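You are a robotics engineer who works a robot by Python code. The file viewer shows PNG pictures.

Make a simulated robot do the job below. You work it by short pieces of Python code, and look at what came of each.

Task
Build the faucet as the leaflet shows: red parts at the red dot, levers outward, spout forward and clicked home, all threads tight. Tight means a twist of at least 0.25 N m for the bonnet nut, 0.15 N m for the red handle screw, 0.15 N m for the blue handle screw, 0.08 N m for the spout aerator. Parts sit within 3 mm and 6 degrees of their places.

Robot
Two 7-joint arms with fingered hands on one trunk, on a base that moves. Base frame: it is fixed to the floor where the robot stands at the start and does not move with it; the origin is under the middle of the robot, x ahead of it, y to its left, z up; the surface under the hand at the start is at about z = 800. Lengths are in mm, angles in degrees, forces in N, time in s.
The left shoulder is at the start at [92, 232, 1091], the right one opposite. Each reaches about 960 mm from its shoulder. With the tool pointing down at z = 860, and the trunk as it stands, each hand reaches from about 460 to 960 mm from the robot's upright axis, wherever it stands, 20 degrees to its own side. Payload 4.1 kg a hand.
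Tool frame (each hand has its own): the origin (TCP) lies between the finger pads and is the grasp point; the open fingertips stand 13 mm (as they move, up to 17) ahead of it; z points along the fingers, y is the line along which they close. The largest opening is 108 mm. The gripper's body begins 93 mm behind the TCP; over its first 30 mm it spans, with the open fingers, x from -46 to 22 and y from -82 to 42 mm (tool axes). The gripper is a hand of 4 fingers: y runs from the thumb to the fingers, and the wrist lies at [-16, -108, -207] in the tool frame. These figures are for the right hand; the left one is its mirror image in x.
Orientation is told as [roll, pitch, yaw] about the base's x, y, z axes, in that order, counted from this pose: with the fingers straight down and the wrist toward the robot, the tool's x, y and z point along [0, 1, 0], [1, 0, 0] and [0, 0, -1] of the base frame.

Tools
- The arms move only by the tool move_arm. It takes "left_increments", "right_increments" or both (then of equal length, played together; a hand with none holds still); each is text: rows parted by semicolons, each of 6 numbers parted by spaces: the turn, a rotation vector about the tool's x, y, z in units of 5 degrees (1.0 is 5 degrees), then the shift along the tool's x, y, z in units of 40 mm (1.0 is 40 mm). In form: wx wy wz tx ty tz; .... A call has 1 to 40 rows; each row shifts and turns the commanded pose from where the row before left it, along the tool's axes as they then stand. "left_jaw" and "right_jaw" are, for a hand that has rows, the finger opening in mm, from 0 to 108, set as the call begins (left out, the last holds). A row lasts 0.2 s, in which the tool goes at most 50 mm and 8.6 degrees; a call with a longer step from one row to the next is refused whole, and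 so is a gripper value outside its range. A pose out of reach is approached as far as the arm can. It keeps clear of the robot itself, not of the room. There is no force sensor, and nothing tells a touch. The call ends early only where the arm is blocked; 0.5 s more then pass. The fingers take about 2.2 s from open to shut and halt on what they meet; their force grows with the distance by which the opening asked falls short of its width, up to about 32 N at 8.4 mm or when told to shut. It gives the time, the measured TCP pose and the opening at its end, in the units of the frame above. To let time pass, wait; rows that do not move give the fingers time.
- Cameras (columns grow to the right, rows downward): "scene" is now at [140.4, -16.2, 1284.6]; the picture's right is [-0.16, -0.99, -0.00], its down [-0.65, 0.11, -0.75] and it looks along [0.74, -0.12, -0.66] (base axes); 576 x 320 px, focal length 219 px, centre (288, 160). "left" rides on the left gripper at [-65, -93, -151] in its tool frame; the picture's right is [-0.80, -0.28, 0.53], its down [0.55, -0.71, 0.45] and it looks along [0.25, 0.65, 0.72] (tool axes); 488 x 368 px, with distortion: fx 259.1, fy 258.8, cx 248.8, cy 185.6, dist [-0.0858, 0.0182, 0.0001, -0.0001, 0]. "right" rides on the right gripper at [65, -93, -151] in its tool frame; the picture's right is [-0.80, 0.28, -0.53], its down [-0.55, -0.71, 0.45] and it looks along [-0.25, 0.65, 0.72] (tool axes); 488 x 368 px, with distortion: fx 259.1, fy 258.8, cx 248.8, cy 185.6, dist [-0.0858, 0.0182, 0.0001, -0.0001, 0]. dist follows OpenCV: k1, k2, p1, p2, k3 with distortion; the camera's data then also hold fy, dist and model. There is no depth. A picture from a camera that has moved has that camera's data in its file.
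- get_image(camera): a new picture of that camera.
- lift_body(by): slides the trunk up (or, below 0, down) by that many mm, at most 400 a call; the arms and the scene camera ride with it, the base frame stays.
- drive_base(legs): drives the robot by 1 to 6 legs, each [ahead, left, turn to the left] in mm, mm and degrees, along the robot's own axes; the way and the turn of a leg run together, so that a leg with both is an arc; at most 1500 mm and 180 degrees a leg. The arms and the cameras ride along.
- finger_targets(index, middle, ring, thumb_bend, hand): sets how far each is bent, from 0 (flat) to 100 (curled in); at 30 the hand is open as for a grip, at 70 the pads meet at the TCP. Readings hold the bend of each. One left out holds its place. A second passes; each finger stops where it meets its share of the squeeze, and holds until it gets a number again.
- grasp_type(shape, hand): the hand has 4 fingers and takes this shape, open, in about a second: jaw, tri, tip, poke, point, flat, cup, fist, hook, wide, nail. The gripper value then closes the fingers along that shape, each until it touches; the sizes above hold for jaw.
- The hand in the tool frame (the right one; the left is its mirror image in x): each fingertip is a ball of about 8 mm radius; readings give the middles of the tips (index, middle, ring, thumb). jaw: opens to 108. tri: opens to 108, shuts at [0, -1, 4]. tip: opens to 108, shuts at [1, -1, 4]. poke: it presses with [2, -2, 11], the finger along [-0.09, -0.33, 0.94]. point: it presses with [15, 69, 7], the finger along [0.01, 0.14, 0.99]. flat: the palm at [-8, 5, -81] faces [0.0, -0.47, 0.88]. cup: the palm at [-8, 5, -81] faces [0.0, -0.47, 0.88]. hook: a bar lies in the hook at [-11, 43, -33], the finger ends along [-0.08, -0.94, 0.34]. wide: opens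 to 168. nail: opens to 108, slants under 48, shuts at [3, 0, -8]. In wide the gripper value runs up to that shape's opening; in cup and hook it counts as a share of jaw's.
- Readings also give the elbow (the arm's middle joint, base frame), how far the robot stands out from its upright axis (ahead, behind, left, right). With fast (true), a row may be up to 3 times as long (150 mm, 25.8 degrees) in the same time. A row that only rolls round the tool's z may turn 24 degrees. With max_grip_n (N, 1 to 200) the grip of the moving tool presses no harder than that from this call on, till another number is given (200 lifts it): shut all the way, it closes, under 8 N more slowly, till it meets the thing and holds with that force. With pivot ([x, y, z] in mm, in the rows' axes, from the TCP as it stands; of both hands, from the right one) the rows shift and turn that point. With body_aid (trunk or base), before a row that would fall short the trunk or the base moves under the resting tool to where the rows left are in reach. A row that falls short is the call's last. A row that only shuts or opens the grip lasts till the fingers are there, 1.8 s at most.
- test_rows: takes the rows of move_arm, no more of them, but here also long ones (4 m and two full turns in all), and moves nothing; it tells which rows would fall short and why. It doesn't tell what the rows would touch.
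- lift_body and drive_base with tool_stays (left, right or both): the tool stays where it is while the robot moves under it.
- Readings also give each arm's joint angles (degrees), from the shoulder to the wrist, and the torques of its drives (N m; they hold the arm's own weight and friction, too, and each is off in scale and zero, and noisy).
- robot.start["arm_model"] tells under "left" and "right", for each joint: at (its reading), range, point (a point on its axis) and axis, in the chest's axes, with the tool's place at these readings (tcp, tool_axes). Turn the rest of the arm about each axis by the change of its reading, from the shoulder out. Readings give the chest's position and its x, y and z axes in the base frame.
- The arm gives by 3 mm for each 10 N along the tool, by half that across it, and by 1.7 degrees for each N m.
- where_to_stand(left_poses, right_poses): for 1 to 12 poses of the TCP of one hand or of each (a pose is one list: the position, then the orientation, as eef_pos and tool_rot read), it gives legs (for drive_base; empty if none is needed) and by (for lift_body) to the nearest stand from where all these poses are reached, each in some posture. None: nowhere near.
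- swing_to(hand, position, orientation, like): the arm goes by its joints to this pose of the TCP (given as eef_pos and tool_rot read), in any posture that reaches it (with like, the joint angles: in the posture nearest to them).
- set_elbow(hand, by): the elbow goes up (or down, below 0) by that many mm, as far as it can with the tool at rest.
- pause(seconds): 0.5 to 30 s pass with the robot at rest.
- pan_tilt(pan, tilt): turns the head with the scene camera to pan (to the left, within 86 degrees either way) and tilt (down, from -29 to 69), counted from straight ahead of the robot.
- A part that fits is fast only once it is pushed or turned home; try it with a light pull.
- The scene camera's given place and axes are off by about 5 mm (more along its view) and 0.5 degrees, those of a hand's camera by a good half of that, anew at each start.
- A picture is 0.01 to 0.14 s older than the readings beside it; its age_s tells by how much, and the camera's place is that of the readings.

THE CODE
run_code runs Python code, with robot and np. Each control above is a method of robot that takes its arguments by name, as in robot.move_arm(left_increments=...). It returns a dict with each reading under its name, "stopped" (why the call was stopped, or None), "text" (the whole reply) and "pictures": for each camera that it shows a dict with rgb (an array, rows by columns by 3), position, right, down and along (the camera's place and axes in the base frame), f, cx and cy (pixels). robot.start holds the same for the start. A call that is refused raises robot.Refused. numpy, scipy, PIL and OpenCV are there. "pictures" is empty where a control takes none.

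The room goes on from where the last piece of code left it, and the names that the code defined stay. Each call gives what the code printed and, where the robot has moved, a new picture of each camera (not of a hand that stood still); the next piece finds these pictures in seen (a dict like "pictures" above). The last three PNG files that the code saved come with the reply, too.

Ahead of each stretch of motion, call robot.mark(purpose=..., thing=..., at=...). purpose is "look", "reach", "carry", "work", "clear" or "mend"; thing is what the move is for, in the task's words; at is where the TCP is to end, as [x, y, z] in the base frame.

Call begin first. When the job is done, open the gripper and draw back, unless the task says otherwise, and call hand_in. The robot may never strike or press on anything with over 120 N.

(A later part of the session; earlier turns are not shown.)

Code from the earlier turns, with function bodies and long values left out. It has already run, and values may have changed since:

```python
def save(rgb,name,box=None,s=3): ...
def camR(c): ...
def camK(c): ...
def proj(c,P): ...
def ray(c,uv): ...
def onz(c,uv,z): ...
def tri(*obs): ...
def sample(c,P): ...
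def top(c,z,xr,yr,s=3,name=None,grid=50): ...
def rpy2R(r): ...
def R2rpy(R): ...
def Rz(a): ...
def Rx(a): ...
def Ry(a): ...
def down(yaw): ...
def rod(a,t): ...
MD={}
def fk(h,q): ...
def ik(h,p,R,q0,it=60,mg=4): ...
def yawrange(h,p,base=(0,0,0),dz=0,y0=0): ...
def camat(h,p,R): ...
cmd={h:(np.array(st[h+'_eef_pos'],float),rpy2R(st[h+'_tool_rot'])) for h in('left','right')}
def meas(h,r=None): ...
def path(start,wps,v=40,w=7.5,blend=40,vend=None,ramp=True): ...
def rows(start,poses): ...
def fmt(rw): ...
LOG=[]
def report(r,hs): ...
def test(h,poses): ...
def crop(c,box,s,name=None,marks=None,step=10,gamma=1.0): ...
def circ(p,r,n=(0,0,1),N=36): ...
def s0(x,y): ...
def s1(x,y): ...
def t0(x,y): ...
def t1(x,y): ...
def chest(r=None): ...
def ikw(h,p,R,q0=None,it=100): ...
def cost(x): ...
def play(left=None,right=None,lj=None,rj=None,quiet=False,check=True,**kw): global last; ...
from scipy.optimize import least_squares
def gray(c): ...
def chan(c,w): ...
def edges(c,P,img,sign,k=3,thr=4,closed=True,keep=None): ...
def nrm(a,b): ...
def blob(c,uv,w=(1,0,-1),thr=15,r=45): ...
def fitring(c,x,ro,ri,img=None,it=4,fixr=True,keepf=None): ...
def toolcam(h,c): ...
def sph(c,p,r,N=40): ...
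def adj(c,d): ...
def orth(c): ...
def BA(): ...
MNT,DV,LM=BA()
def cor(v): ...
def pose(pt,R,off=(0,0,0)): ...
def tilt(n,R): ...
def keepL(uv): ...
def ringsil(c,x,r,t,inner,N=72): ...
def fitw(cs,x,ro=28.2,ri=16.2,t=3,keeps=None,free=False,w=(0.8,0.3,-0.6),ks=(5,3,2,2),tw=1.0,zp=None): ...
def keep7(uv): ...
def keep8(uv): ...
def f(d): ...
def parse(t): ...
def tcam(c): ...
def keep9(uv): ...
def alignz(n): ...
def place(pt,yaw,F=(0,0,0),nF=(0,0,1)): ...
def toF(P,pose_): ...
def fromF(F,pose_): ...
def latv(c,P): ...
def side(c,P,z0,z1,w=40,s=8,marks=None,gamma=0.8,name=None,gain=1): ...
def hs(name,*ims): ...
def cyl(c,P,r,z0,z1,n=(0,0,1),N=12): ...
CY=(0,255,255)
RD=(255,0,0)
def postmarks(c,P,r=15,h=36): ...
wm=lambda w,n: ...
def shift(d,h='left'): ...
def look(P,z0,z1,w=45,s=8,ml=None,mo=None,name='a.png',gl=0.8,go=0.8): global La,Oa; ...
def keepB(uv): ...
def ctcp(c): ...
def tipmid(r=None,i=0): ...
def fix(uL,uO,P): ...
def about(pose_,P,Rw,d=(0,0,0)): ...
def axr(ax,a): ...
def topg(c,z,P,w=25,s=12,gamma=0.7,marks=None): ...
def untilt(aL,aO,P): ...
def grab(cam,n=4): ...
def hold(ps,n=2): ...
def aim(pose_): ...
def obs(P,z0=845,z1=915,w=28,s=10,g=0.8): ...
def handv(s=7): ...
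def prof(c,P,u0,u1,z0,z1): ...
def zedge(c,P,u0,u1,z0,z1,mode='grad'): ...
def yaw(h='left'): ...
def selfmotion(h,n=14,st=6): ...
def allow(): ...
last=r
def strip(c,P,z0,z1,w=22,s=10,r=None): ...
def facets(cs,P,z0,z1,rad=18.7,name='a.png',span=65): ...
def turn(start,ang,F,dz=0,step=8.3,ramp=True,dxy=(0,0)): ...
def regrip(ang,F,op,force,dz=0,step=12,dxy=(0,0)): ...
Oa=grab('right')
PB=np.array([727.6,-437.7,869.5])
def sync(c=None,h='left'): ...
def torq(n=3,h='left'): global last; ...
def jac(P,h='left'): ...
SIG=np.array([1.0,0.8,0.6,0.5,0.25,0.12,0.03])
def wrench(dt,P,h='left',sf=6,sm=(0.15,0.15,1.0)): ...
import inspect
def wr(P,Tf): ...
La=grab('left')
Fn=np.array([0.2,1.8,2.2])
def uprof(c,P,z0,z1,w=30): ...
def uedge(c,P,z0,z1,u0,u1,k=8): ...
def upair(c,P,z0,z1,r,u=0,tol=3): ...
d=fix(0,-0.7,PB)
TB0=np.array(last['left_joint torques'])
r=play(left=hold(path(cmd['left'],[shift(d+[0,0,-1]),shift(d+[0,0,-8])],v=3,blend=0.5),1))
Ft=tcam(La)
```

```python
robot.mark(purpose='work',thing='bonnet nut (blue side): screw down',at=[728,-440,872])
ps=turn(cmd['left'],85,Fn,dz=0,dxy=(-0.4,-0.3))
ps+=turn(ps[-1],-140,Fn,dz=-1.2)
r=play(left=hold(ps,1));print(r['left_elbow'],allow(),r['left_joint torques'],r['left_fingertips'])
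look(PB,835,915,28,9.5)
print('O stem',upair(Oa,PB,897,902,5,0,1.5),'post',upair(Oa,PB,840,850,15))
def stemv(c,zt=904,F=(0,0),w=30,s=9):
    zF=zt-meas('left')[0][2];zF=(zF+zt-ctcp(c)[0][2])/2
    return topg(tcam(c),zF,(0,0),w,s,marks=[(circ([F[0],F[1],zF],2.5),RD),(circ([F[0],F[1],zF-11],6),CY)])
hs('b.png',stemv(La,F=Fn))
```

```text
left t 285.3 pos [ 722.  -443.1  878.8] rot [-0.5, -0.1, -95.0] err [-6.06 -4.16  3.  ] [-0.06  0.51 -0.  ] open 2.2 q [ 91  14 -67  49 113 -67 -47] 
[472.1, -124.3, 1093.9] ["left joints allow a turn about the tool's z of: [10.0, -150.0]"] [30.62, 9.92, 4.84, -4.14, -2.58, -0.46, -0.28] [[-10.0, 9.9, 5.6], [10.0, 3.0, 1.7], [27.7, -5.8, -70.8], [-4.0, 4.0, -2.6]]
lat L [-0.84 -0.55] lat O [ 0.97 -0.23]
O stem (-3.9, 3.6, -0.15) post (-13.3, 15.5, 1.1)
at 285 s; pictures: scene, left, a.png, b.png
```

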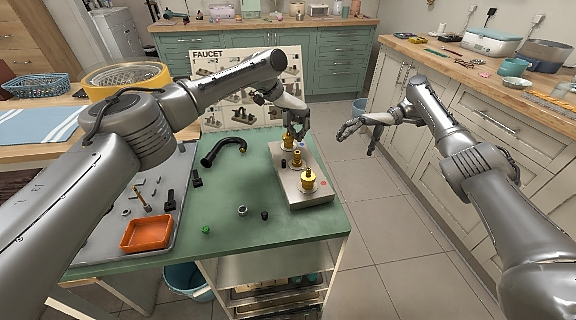

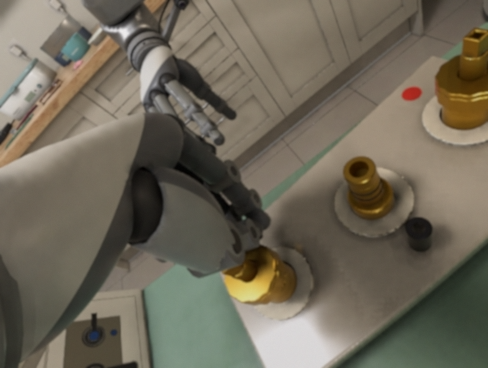

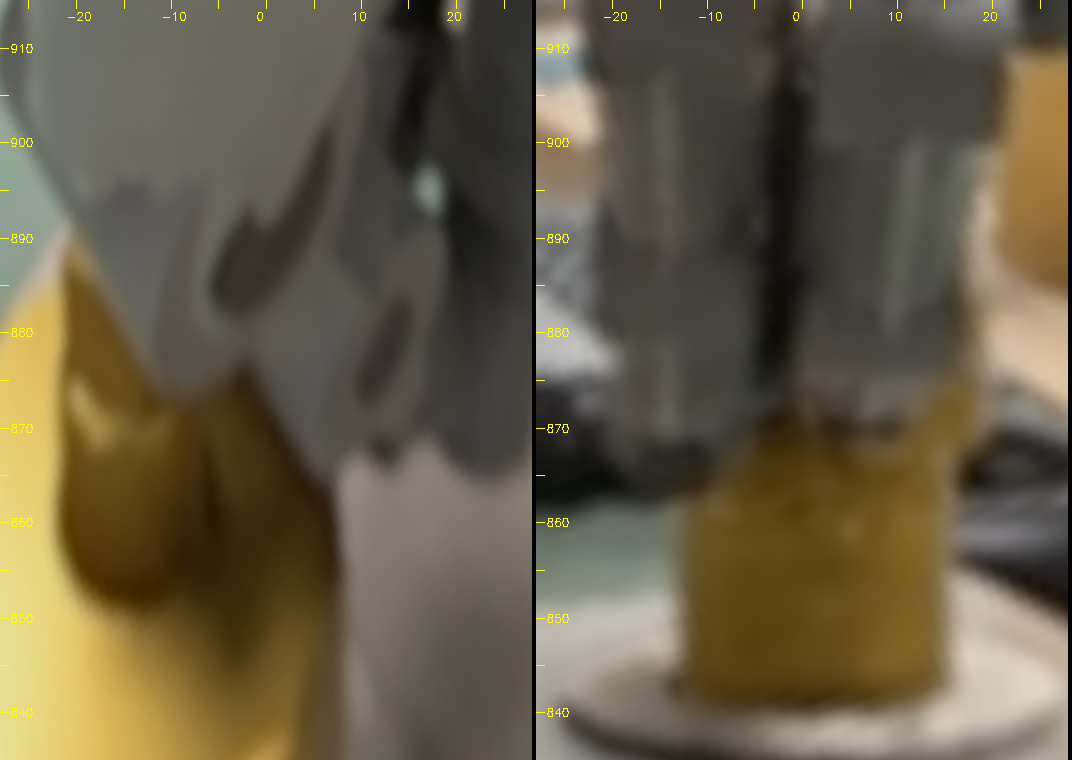

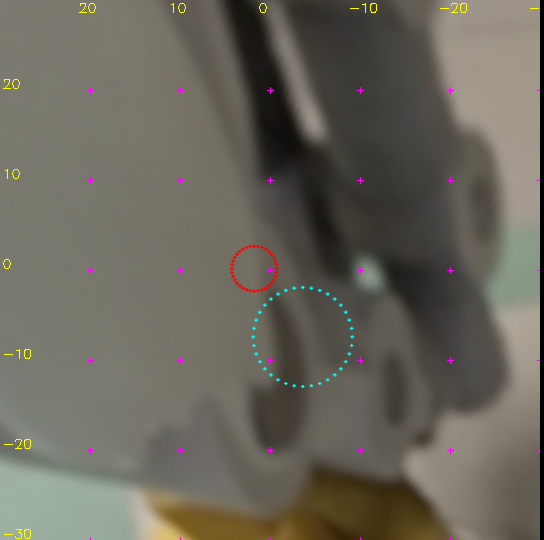

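```python
print(LOG[-1])
S=grab('scene')
hs('a.png',crop(La,(0,0,488,368),2.5,step=50))
hs('b.png',crop(Oa,(0,0,488,250),2.5,step=50))
crop(S,(250,90,370,220),8,'c.png');
```

```text
time_s: 285.3
left_eef_pos: [722.0, -443.1, 878.8]
left_tool_rot: [-0.5, -0.1, -95.0]
left_opening: 2.2
left_shape: tri
left_bend: [67.0, 72.0, 100.0, 74.0]
left_fingertips: [[-10.0, 9.9, 5.6], [10.0, 3.0, 1.7], [27.7, -5.8, -70.8], [-4.0, 4.0, -2.6]]
left_joint angles: [91.1, 14.2, -67.3, 49.4, 113.0, -67.4, -46.8]
left_joint torques: [30.62, 9.92, 4.84, -4.14, -2.58, -0.46, -0.28]
left_elbow: [472.1, -124.3, 1093.9]
right_eef_pos: [707.9, -650.7, 825.1]
right_tool_rot: [20.2, -25.1, 70.1]
right_opening: 107.8
right_shape: jaw
right_bend: [30.0, 30.0, 30.0, 30.0]
right_fingertips: [[8.9, 60.8, 3.9], [-10.2, 61.7, 3.5], [-28.5, 62.5, 0.1], [-7.2, -60.6, 2.2]]
right_joint angles: [58.0, 44.6, -16.7, 40.4, 111.7, -99.5, -63.6]
right_joint torques: [28.67, 12.38, 5.18, 6.09, 0.66, 0.04, 0.04]
right_elbow: [394.0, -746.7, 981.7]
left joints allow a turn about the tool's z of: [10.0, -150.0]
trunk travel left (down, up): [-575.0, 365.0]
robot x, y, heading: [-1.4, -301.2, -0.4]
stands out: [803.0, 289.0, 305.0, 591.0]
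chest position: [5.0, -306.2, 1067.3]
chest axes: [[1.0, -0.003, -0.0042], [0.003, 1.0, 0.0027], [0.0042, -0.0027, 1.0]]
head pan, tilt: [-9.5, 40.9]
at 285 s; pictures: a.png, b.png, c.png
```

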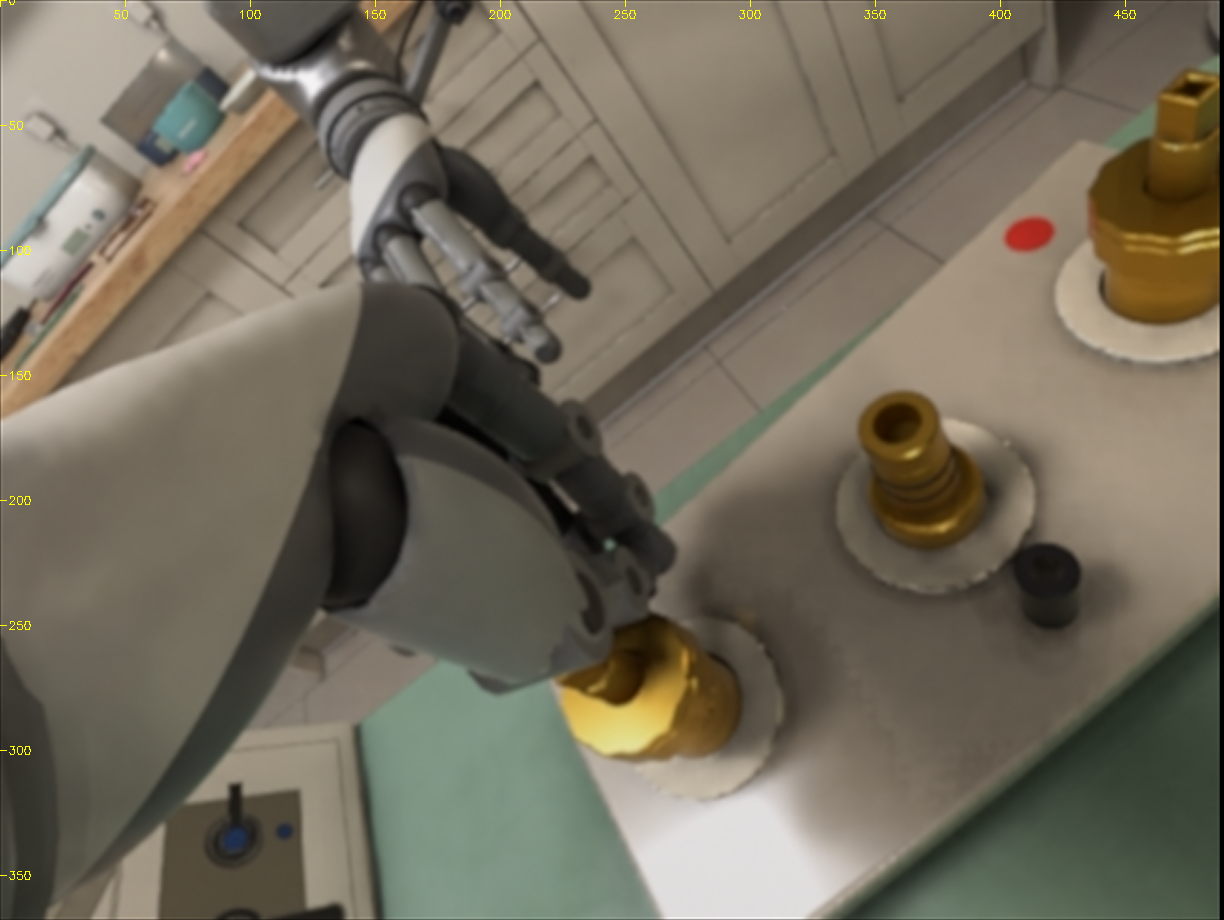

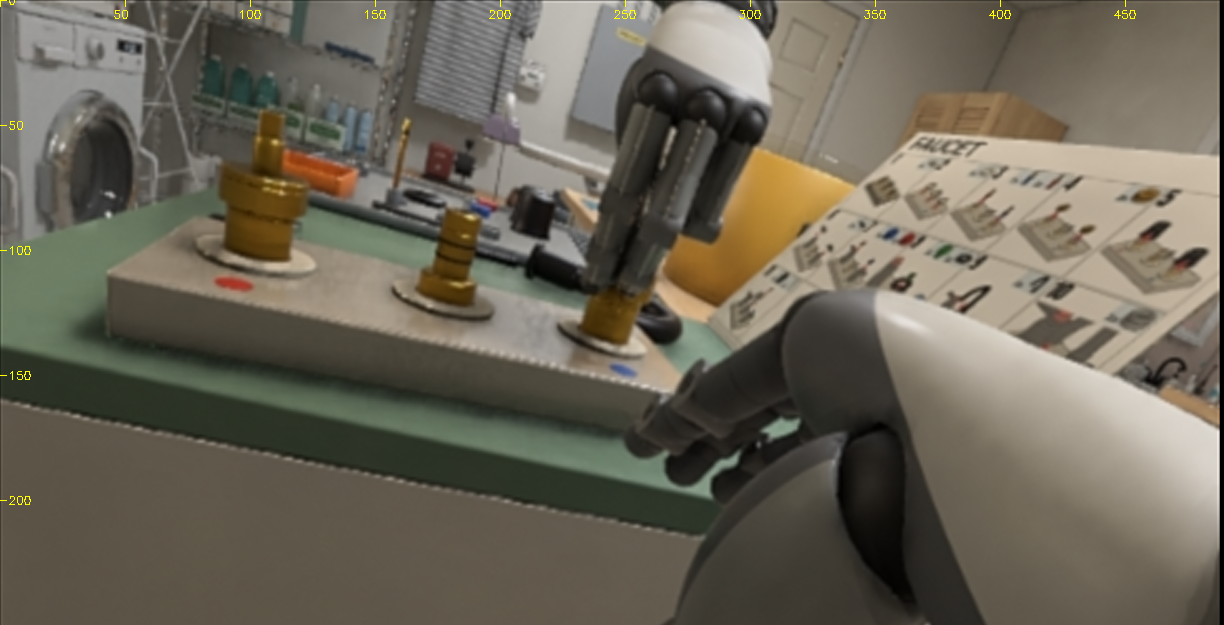

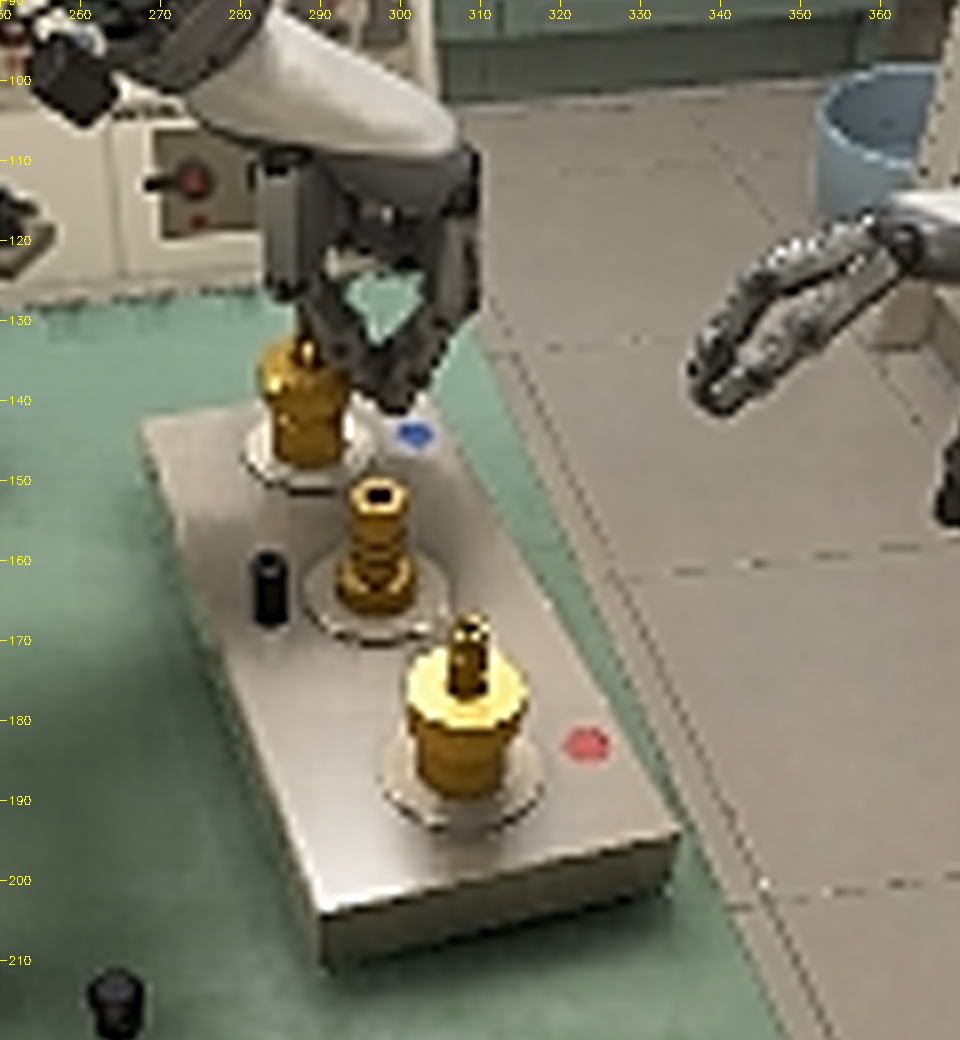

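```python
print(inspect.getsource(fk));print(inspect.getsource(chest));print(LM)
import ast,re
def parse(t):
    d={}
    for l in t.split('\n'):
        if ': ' in l:
            k,v=l.split(': ',1)
            try:d[k]=ast.literal_eval(v)
            except Exception:pass
    return d
DD=[parse(t) for t in LOG];DD=[d for d in DD if 'left_joint torques' in d]
print(len(DD))
for d in DD: print(d['time_s'],d['left_eef_pos'],d['left_tool_rot'][2],d['left_opening'],d['left_joint torques'][3:])
```

```text
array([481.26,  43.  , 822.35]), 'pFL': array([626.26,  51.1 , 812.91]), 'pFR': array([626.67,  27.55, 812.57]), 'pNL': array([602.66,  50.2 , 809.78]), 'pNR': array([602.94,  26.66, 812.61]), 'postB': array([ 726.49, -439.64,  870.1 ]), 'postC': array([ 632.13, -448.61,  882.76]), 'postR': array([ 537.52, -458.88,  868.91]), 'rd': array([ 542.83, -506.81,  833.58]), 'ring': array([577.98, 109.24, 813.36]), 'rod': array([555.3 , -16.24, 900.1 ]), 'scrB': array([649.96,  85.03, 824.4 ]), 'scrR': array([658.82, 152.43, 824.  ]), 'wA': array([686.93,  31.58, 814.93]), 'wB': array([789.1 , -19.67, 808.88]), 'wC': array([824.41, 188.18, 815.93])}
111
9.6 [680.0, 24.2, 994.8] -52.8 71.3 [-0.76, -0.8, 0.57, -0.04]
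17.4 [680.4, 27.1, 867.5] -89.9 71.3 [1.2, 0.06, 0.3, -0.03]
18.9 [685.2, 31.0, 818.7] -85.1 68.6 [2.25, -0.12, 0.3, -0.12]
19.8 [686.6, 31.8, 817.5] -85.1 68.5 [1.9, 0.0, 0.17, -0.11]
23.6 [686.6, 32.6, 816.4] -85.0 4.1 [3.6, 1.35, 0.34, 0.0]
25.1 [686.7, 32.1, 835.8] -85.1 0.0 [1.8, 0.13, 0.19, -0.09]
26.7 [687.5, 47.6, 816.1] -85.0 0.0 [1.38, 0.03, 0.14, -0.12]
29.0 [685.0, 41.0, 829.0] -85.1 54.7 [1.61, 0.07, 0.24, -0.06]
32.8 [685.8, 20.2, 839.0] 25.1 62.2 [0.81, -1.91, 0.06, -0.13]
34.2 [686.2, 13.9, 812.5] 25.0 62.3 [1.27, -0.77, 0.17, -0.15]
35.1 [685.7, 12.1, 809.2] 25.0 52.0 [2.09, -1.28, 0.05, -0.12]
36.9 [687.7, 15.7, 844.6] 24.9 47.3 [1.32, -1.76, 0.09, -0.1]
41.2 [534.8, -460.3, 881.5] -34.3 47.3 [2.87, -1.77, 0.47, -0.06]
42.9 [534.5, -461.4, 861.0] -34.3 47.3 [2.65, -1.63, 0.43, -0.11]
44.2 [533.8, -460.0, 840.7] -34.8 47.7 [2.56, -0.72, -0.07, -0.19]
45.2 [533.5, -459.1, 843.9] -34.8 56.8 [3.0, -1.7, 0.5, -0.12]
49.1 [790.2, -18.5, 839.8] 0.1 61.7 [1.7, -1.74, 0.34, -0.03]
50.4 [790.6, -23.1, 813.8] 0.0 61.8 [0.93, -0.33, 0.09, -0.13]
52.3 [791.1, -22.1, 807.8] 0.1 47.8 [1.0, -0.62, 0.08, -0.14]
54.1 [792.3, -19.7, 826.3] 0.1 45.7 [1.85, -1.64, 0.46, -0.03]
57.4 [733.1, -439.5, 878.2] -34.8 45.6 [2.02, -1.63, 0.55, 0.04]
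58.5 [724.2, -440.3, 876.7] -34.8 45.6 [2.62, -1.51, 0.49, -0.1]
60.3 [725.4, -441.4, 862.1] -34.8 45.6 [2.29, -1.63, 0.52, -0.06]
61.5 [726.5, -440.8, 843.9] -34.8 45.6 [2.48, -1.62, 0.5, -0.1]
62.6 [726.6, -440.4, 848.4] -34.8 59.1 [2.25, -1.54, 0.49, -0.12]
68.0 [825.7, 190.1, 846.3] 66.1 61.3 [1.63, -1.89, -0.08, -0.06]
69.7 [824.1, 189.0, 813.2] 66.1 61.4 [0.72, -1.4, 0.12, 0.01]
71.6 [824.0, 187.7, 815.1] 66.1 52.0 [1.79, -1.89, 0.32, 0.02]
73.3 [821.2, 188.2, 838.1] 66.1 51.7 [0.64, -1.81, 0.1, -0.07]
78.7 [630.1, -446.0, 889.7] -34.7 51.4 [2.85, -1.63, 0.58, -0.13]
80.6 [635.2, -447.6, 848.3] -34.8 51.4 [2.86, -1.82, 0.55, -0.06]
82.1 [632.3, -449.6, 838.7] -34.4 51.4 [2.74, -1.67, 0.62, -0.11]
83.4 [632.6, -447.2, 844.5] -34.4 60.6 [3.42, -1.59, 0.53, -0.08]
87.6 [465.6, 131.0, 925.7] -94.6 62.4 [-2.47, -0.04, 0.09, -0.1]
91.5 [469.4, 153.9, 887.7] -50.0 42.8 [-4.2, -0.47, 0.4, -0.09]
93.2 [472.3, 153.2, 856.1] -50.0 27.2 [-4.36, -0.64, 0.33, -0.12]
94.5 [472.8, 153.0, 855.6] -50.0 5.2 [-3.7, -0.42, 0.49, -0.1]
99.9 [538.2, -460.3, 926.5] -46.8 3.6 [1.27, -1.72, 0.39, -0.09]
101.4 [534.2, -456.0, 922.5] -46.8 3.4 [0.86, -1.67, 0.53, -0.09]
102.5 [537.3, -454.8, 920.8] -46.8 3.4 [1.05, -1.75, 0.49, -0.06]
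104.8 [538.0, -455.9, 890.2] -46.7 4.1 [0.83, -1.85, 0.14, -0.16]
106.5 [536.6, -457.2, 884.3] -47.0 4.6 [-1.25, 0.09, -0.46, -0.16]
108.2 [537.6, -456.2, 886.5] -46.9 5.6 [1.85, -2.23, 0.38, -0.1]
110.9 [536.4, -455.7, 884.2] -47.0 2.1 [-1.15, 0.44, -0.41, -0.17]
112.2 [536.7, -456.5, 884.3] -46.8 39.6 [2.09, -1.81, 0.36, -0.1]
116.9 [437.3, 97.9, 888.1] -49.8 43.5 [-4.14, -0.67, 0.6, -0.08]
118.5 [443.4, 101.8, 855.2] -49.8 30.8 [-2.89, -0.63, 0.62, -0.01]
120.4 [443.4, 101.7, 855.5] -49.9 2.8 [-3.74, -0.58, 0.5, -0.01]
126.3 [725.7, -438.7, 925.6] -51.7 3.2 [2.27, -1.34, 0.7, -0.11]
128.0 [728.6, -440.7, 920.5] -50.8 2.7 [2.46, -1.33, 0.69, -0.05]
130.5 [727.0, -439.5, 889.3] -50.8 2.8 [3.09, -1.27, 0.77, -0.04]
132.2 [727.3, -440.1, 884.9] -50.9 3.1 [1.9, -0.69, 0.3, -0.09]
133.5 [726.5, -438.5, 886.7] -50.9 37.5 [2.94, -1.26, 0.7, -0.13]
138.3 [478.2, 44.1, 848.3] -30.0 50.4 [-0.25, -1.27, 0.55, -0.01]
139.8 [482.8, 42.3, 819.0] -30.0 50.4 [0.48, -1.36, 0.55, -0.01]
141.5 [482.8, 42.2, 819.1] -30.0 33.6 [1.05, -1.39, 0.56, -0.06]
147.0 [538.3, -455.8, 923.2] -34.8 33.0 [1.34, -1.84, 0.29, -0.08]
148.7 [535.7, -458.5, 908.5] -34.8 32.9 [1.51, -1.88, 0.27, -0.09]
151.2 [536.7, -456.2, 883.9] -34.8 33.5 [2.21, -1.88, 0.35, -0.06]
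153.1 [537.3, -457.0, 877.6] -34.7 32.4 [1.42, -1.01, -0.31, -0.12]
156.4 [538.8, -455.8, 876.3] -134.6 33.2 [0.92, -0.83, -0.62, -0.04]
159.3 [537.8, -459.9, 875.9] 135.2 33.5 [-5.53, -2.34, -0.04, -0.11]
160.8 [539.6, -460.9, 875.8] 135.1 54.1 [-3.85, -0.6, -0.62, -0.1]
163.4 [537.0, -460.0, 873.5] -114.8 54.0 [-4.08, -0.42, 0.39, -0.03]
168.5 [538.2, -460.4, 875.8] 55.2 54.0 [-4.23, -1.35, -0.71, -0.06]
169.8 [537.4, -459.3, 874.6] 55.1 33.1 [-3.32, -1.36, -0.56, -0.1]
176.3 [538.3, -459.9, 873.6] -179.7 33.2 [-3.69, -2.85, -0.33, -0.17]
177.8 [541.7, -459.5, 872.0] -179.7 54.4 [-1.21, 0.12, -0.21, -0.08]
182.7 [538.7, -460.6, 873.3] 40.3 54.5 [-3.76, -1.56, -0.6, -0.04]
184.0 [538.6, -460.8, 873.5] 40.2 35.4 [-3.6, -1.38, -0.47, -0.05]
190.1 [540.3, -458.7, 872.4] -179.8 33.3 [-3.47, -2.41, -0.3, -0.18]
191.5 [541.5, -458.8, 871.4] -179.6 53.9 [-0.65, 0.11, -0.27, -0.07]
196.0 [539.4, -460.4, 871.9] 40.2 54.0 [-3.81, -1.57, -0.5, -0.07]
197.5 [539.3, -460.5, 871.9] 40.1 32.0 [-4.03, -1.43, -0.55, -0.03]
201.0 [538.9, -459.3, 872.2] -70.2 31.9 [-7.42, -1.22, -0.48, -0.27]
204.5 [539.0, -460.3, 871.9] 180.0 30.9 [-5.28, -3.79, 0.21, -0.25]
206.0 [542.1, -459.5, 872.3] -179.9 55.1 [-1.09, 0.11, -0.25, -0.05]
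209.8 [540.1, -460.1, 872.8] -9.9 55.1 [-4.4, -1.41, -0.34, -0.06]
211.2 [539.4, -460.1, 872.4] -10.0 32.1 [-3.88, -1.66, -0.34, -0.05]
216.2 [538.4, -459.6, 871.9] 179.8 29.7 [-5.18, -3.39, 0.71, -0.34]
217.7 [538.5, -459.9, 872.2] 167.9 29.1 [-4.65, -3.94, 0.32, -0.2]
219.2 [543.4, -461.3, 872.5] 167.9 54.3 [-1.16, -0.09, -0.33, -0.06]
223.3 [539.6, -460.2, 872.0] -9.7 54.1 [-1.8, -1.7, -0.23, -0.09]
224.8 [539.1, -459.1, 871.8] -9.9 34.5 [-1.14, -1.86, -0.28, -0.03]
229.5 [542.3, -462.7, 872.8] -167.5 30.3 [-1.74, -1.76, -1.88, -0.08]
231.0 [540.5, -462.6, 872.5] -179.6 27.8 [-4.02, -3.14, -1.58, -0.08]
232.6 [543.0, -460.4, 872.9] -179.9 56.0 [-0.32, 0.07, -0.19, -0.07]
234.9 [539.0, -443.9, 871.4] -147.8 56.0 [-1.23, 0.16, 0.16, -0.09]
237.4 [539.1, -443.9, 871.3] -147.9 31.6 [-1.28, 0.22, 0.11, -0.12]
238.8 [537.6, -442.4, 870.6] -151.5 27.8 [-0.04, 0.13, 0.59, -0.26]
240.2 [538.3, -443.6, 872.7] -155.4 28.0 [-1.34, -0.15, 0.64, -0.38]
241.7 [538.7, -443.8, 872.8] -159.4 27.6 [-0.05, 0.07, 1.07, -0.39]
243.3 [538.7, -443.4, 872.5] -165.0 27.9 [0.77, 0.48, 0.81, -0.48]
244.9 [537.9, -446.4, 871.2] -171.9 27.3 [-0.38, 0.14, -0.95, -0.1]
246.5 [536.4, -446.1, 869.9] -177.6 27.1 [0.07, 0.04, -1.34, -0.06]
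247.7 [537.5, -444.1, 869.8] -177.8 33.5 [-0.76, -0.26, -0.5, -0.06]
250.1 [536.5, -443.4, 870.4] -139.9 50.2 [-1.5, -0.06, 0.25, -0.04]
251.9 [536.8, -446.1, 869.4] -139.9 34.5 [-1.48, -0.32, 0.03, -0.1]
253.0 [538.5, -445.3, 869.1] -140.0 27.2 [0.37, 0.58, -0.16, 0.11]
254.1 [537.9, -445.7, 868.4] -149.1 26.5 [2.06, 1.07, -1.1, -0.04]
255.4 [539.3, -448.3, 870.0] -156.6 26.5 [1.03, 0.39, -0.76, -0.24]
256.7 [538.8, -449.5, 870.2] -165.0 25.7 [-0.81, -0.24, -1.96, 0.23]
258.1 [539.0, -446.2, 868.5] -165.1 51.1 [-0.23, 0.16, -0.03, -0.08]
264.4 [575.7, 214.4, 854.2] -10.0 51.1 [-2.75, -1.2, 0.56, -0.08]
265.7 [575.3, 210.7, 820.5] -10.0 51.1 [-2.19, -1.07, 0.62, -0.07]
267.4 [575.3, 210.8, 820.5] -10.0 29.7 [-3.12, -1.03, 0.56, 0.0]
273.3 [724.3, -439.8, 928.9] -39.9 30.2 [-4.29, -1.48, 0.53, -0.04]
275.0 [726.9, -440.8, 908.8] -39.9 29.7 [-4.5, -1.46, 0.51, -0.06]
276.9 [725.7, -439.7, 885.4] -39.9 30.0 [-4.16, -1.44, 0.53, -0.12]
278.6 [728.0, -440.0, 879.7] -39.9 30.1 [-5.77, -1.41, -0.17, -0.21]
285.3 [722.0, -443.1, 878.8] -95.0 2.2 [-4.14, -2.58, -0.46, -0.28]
at 285 s; pictures: none, as the robot has not moved
```

```python
pc,e=tri((La,np.array([898,426])/2.5),(Oa,np.array([463,213])/2.5));print('C',pc,e,onz(La,np.array([898,426])/2.5,882.7))
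pr,e=tri((La,np.array([1195,88])/2.5),(Oa,np.array([272,113])/2.5));print('R',pr,e,onz(La,np.array([1195,88])/2.5,904))
print('B',onz(La,np.array([612,675])/2.5,882))
print({k:LM[k] for k in ('postB','postC','postR')})
```

```text
C [ 637.59 -430.45  883.97] [1.44, 0.68] [ 636.46 -431.3   882.7 ]
R [ 543.43 -439.93  904.54] [1.87, 0.84] [ 541.7  -440.94  904.  ]
B [ 732.68 -422.21  882.  ]
{'postB': array([ 726.49, -439.64,  870.1 ]), 'postC': array([ 632.13, -448.61,  882.76]), 'postR': array([ 537.52, -458.88,  868.91])}
at 285 s; pictures: none, as the robot has not moved
```

```python
robot.mark(purpose='mend',thing='bonnet nut (blue side): free the hand after the grip slipped',at=[722,-446,925])
wps=[shift([-4,-5,5]),shift([-5,-6,50])]
r=play(left=hold(path(cmd['left'],wps,v=14,blend=4),1));print(r['left_joint torques'],r['left_fingertips'],allow())
La=grab('left');Oa=grab('right')
hs('a.png',crop(La,(180,120,488,368),3.5,step=20))
hs('b.png',crop(Oa,(60,30,300,170),5,step=20))
```

```text
left t 287.3 pos [ 722.4 -445.6  924.9] rot [-0.4, -0.1, -95.0] err [-0.66 -0.66 -0.9 ] [-0.06  0.41 -0.  ] open 0.0 q [ 95  15 -67  49 115 -70 -45] 
[35.34, 6.93, 8.18, -0.38, -0.27, 0.41, -0.07] [[-9.9, 8.5, 5.1], [10.0, -0.2, 1.0], [27.7, -5.8, -70.8], [-2.9, 1.2, -0.1]] ["left joints allow a turn about the tool's z of: [10.0, -150.0]"]
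at 287 s; pictures: scene, left, a.png, b.png
```

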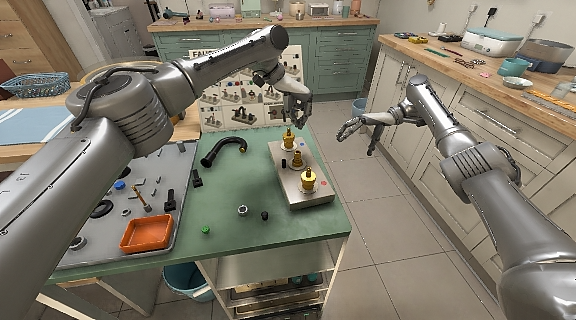

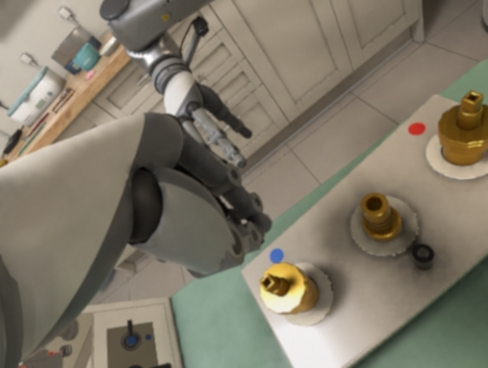

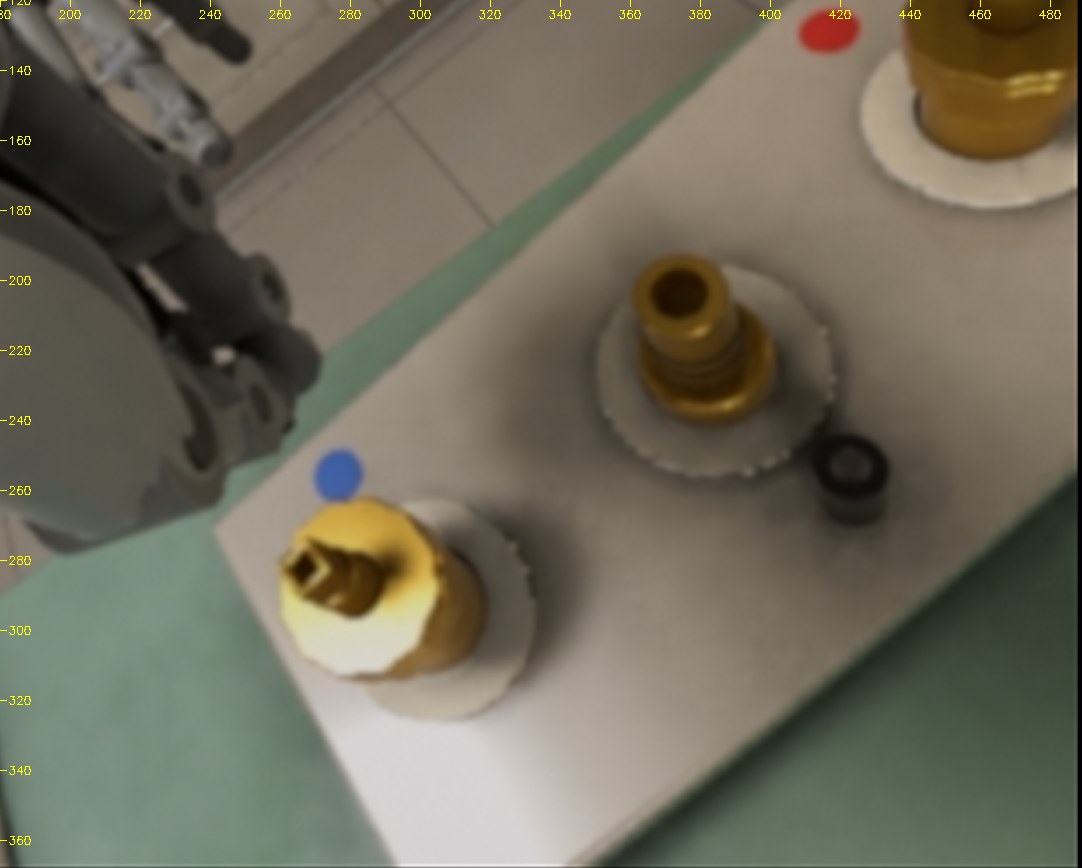

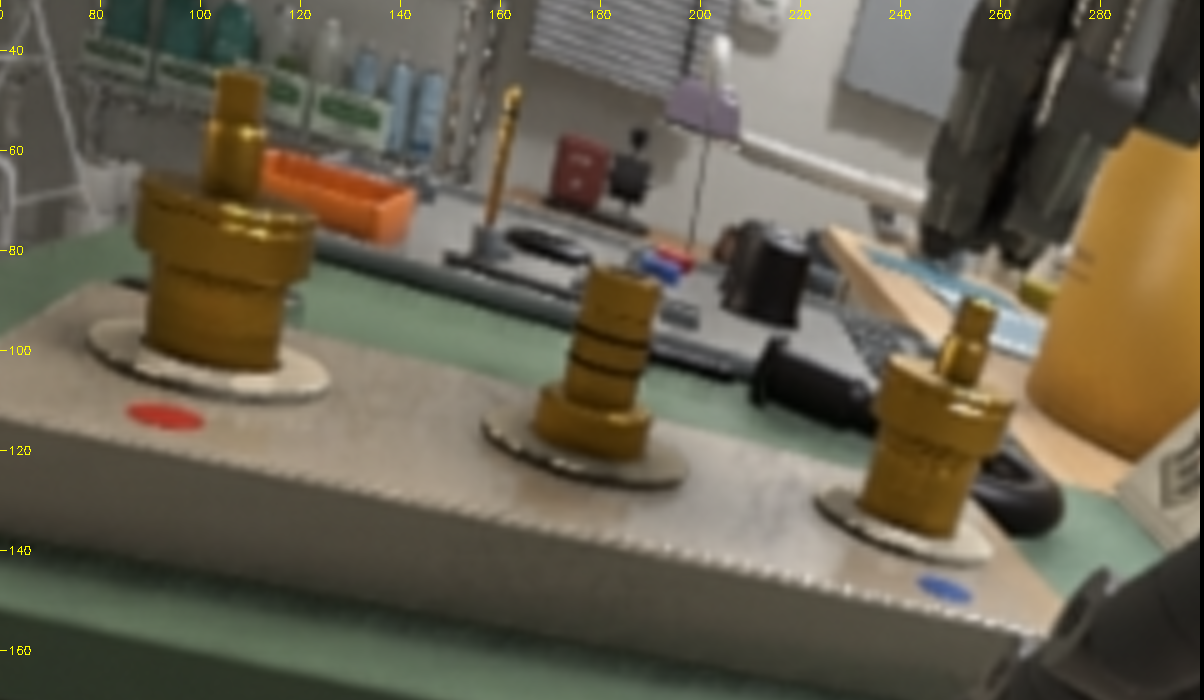

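```python
uvL=lambda x,y:np.array([180+x/3.5,120+y/3.5]);uvO=lambda x,y:np.array([60+x/5,30+y/5])
print('B',tri((La,uvL(305,568)),(Oa,uvO(978,301))),onz(La,uvL(305,568),904))
print('C',tri((La,uvL(679,293)),(Oa,uvO(627,274))),onz(La,uvL(679,293),882.7))
print('G',onz(La,uvL(851,467),862))
PB=np.array([732,-421.5,869.5])
hs('a.png',side(La,PB,835,915,28,9.5),side(Oa,PB,835,915,28,9.5))
hs('b.png',topg(La,904,PB,20,14),topg(La,881,PB,25,12,marks=[(circ([PB[0],PB[1],881],19),CY)]))
```

```text
B (array([ 732.24, -420.52,  904.99]), [0.23, 0.12]) [ 732.8  -421.01  904.  ]
C (array([ 638.26, -431.81,  884.6 ]), [0.43, 0.25]) [ 637.66 -432.68  882.7 ]
G [ 633.21 -389.96  862.  ]
at 287 s; pictures: a.png, b.png
```

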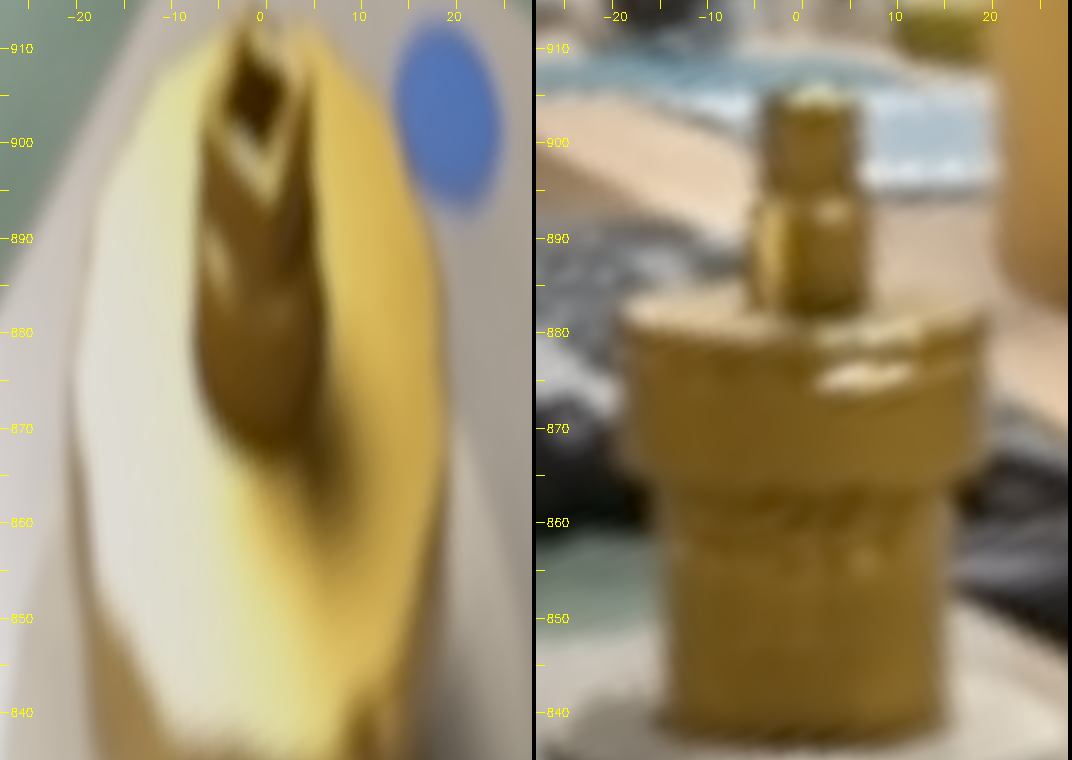

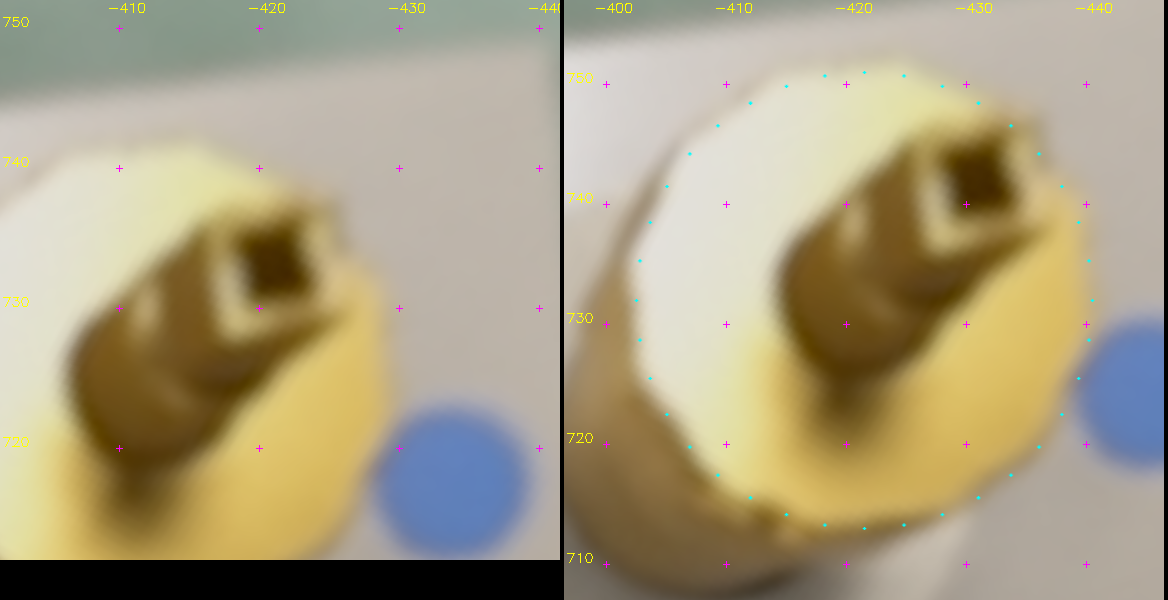

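```python
def linkR(h,q):
    m=MD[h];R=np.eye(3);out=[]
    for i in range(7):
        R=R@rod(m['ax'][i],np.radians(q[i]-m['at'][i]));out.append(R)
    return out
def greg(q,A,h='left'):
    _,_,pts_,axs=fk(h,q);Rs=linkR(h,q);g=A.T@np.array([0,0,1.]);Y=np.zeros((7,21))
    for j in range(7):
        for k in range(j,7):
            for i in range(3): Y[j,3*k+i]=axs[j]@np.cross(Rs[k][:,i],g)
    return Y
DD=[parse(t) for t in LOG];DD=[d for d in DD if 'left_joint torques' in d]
loaded={19.8,23.6,34.2,35.1,44.2,50.4,52.3,69.7,82.1,104.8,106.5,108.2,110.9,132.2,153.1,156.4,159.3,169.8,176.3,184.0,190.1,197.5,201.0,204.5,211.2,216.2,217.7,224.8,229.5,231.0,237.4,238.8,240.2,241.7,243.3,244.9,246.5,247.7,251.9,253.0,254.1,255.4,256.7,278.6,285.3,18.9,26.7}
FR=[d for d in DD if d['time_s'] not in loaded]
Ys=np.array([greg(d['left_joint angles'],np.array(d['chest axes']).T) for d in FR]);Ts=np.array([d['left_joint torques'] for d in FR])
def gm(x,Y): return (Y@x[:21])*(1+x[21:28])+x[28:35]
o=least_squares(lambda x:np.r_[((gm(x,Ys)-Ts)/SIG).ravel(),x[:21]*0.01,x[21:28]/0.04],np.zeros(35),loss='soft_l1')
GX=o.x;res=gm(GX,Ys)-Ts;print(len(FR),res.std(0),GX[21:28],GX[28:])
def load(P=None,r=None):
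    r=r or last
    T=np.array(r['left_joint torques'])-gm(GX,greg(r['left_joint angles'],np.array(r['chest axes']).T))
    P=np.array(r['left_eef_pos']) if P is None else np.array(P,float)
    c,A=chest(r);_,_,pts_,axs=fk('left',r['left_joint angles']);pts_=c+pts_@A.T;axs=axs@A.T
    J=np.c_[np.cross(axs,(P-pts_)/1000),axs]/SG[:,None];M=np.r_[J,np.diag(1/np.r_[8,8,8,0.15,0.15,1.0])]
    return np.linalg.solve(M.T@M,J.T@(T/SG))
SG=res.std(0)
for d in DD:
    if d['time_s']>146: print(d['time_s'],d['left_tool_rot'][2],d['left_opening'],load(r=d)[[0,1,2,5]])
```

```text
65 [0.44 0.34 0.27 0.36 0.07 0.06 0.04] [ 0.02 -0.35 -0.03  0.08  0.   -0.01  0.  ] [ 0.81  0.2  -0.81 -0.54  0.11 -0.16 -0.11]
147.0 -34.8 33.0 [-0.59 -0.1   0.64  0.03]
148.7 -34.8 32.9 [ 0.21  0.23  0.19 -0.03]
151.2 -34.8 33.5 [ 0.12  0.55  0.54 -0.07]
153.1 -34.7 32.4 [-0.69  2.32 -2.8   0.01]
156.4 -134.6 33.2 [ 1.65  2.83 -2.58 -0.03]
159.3 135.2 33.5 [ 7.56 -1.8  -2.63 -0.27]
160.8 135.1 54.1 [ 0.34 -0.23 -0.03 -0.02]
163.4 -114.8 54.0 [ 0.08  0.   -0.19  0.07]
168.5 55.2 54.0 [-0.24 -0.28  0.5   0.11]
169.8 55.1 33.1 [-0.8  -0.49 -0.23 -0.01]
176.3 -179.7 33.2 [ 9.61  0.38 -5.51 -0.34]
177.8 -179.7 54.4 [ 0.33 -0.02  0.31  0.03]
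182.7 40.3 54.5 [ 0.09 -0.26 -0.42  0.03]
184.0 40.2 35.4 [ 0.22  0.09 -1.24  0.03]
190.1 -179.8 33.3 [ 9.33 -0.06 -1.16 -0.28]
191.5 -179.6 53.9 [-0.21  0.01 -0.59 -0.02]
196.0 40.2 54.0 [ 0.56  0.33 -0.76 -0.09]
197.5 40.1 32.0 [ 0.02 -0.08 -1.23  0.03]
201.0 -70.2 31.9 [ 5.53  2.22  0.22 -0.09]
204.5 180.0 30.9 [15.22 -2.19 -0.3  -0.34]
206.0 -179.9 55.1 [ 0.14 -0.1   0.45  0.01]
209.8 -9.9 55.1 [ 0.41 -0.18 -0.35  0.06]
211.2 -10.0 32.1 [ 0.36 -0.16 -0.06  0.  ]
216.2 179.8 29.7 [14.29 -3.12 -1.97 -0.24]
217.7 167.9 29.1 [15.61 -3.63 -0.2  -0.4 ]
219.2 167.9 54.3 [ 0.23 -0.2  -0.22  0.01]
223.3 -9.7 54.1 [ 0.18  0.01 -0.88  0.01]
224.8 -9.9 34.5 [-0.31  0.66 -0.11  0.01]
229.5 -167.5 30.3 [ 4.87  6.48 -1.15 -0.45]
231.0 -179.6 27.8 [10.69  5.24 -0.85 -0.46]
232.6 -179.9 56.0 [ 0.14 -0.28  0.27 -0.  ]
234.9 -147.8 56.0 [ 0.08  0.11 -0.85  0.  ]
237.4 -147.9 31.6 [ 0.18  0.42  0.42 -0.05]
238.8 -151.5 27.8 [ 0.63 -1.88  2.07 -0.11]
240.2 -155.4 28.0 [ 2.26 -3.09  1.64 -0.26]
241.7 -159.4 27.6 [ 1.61 -4.81  2.56 -0.17]
243.3 -165.0 27.9 [-0.85 -4.74 -2.   -0.3 ]
244.9 -171.9 27.3 [-1.25  2.7  -2.55 -0.23]
246.5 -177.6 27.1 [-1.77  4.49 -3.85 -0.24]
247.7 -177.8 33.5 [ 0.81  1.1  -1.53 -0.09]
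250.1 -139.9 50.2 [ 0.32 -0.35 -1.23  0.03]
251.9 -139.9 34.5 [ 1.12  1.14 -0.99 -0.01]
253.0 -140.0 27.2 [-2.69  1.92  0.79  0.12]
254.1 -149.1 26.5 [-5.57  3.63 -2.05 -0.22]
255.4 -156.6 26.5 [-2.35  1.65 -2.12 -0.38]
256.7 -165.0 25.7 [-1.2   7.63 -2.51 -0.06]
258.1 -165.1 51.1 [-0.21 -0.29 -0.34 -0.02]
264.4 -10.0 51.1 [-0.12 -0.1  -0.19  0.02]
265.7 -10.0 51.1 [-0.97 -0.41  0.53 -0.02]
267.4 -10.0 29.7 [0.   0.55 0.33 0.06]
273.3 -39.9 30.2 [-0.47  0.4   0.71  0.01]
275.0 -39.9 29.7 [-0.7   0.42  1.25  0.01]
276.9 -39.9 30.0 [ 0.11  0.39  0.16 -0.1 ]
278.6 -39.9 30.1 [ 2.44  1.91 -2.3  -0.06]
285.3 -95.0 2.2 [ 5.12  5.82 -6.95  0.08]
287.3 -95.0 0.0 [ 0.02 -0.03  0.01 -0.02]
at 287 s; pictures: none, as the robot has not moved
```

```python
PB=np.array([732.4,-421.0,869.5]);PC=np.array([637.8,-431.9,882.7]);PR=np.array([543.2,-442.0,869.5])
OFF=np.array([-0.3,-0.3,-0.7])
robot.mark(purpose='mend',thing='bonnet nut (blue side): grip again',at=[732,-421,877])
Fn=np.array([0.,0.3,0])
t1=aim(place([PB[0],PB[1],925],30,F=Fn));t2=aim(place([PB[0],PB[1],896],30,F=Fn))
r=play(left=hold(path(cmd['left'],[t1,t2],v=25,w=8.3,blend=8),1),lj=52);print(r['left_elbow'],allow(),load())
look(PB,835,915,40,7)
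hs('b.png',stemv(La,F=Fn),topg(tcam(La),881.4-ctcp(La)[0][2],(0,0),30,9,marks=[(circ([0,0,881.4-ctcp(La)[0][2]],19),CY)]))
```

```text
left t 291.6 pos [ 729.3 -422.2  897.2] rot [0.1, 0.1, 29.8] err [-3.55 -1.24  0.5 ] [ 0.04  0.14 -0.2 ] open 51.7 q [ 110   12 -104   72   82  -78  114] 
[446.6, -174.3, 1194.9] ["left joints allow a turn about the tool's z of: [130.0, -30.0]"] [ 0.31  0.02 -0.53 -0.04 -0.07 -0.05]
lat L [ 0.89 -0.45] lat O [ 0.97 -0.23]
at 292 s; pictures: scene, left, a.png, b.png
```

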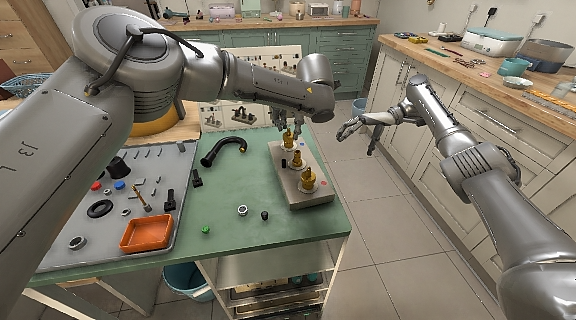

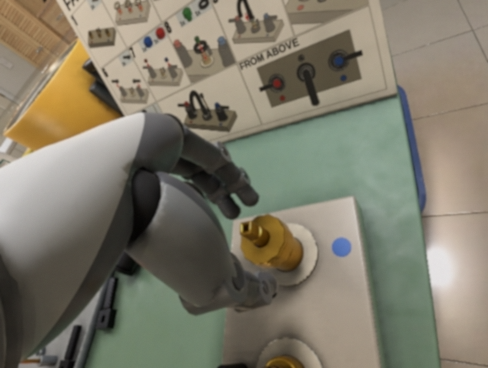

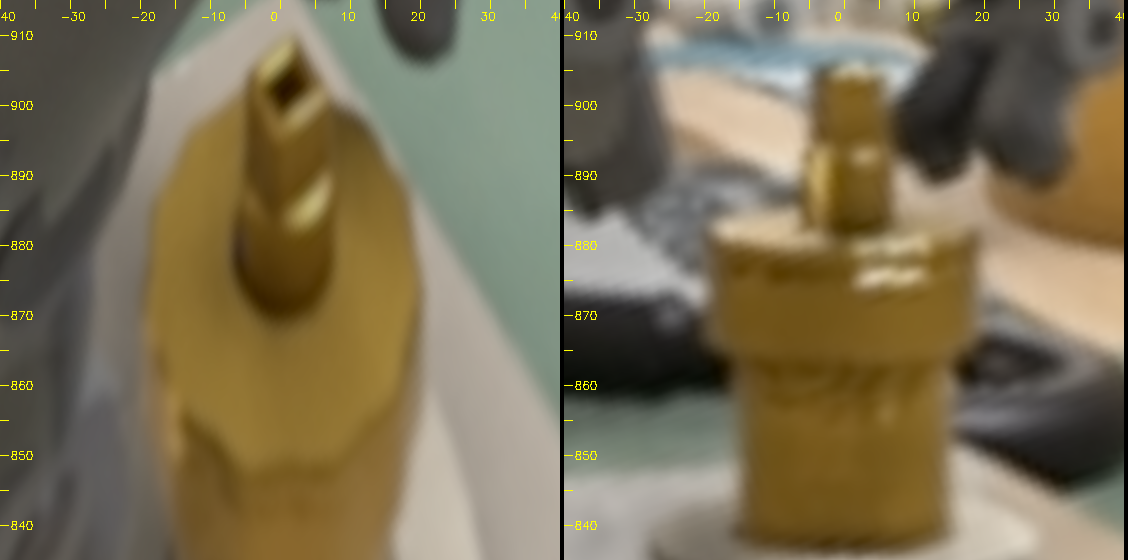

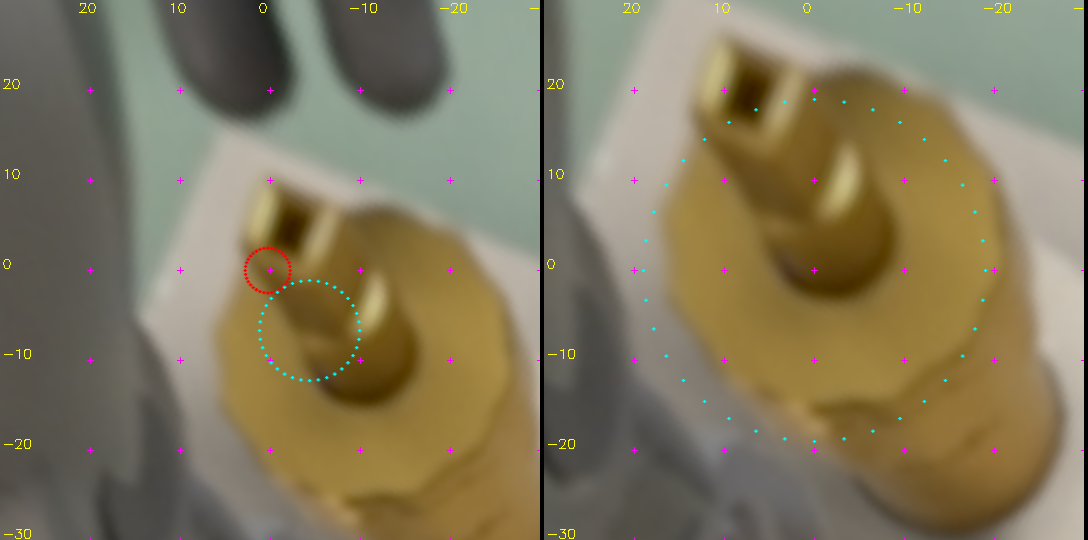

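```python
Lf=grab('left',10)
crop(Lf,(70,0,250,150),6.5,'a.png',step=0);crop(Lf,(220,0,400,130),6.5,'b.png',step=0);
```

```text
at 292 s; pictures: a.png, b.png
```

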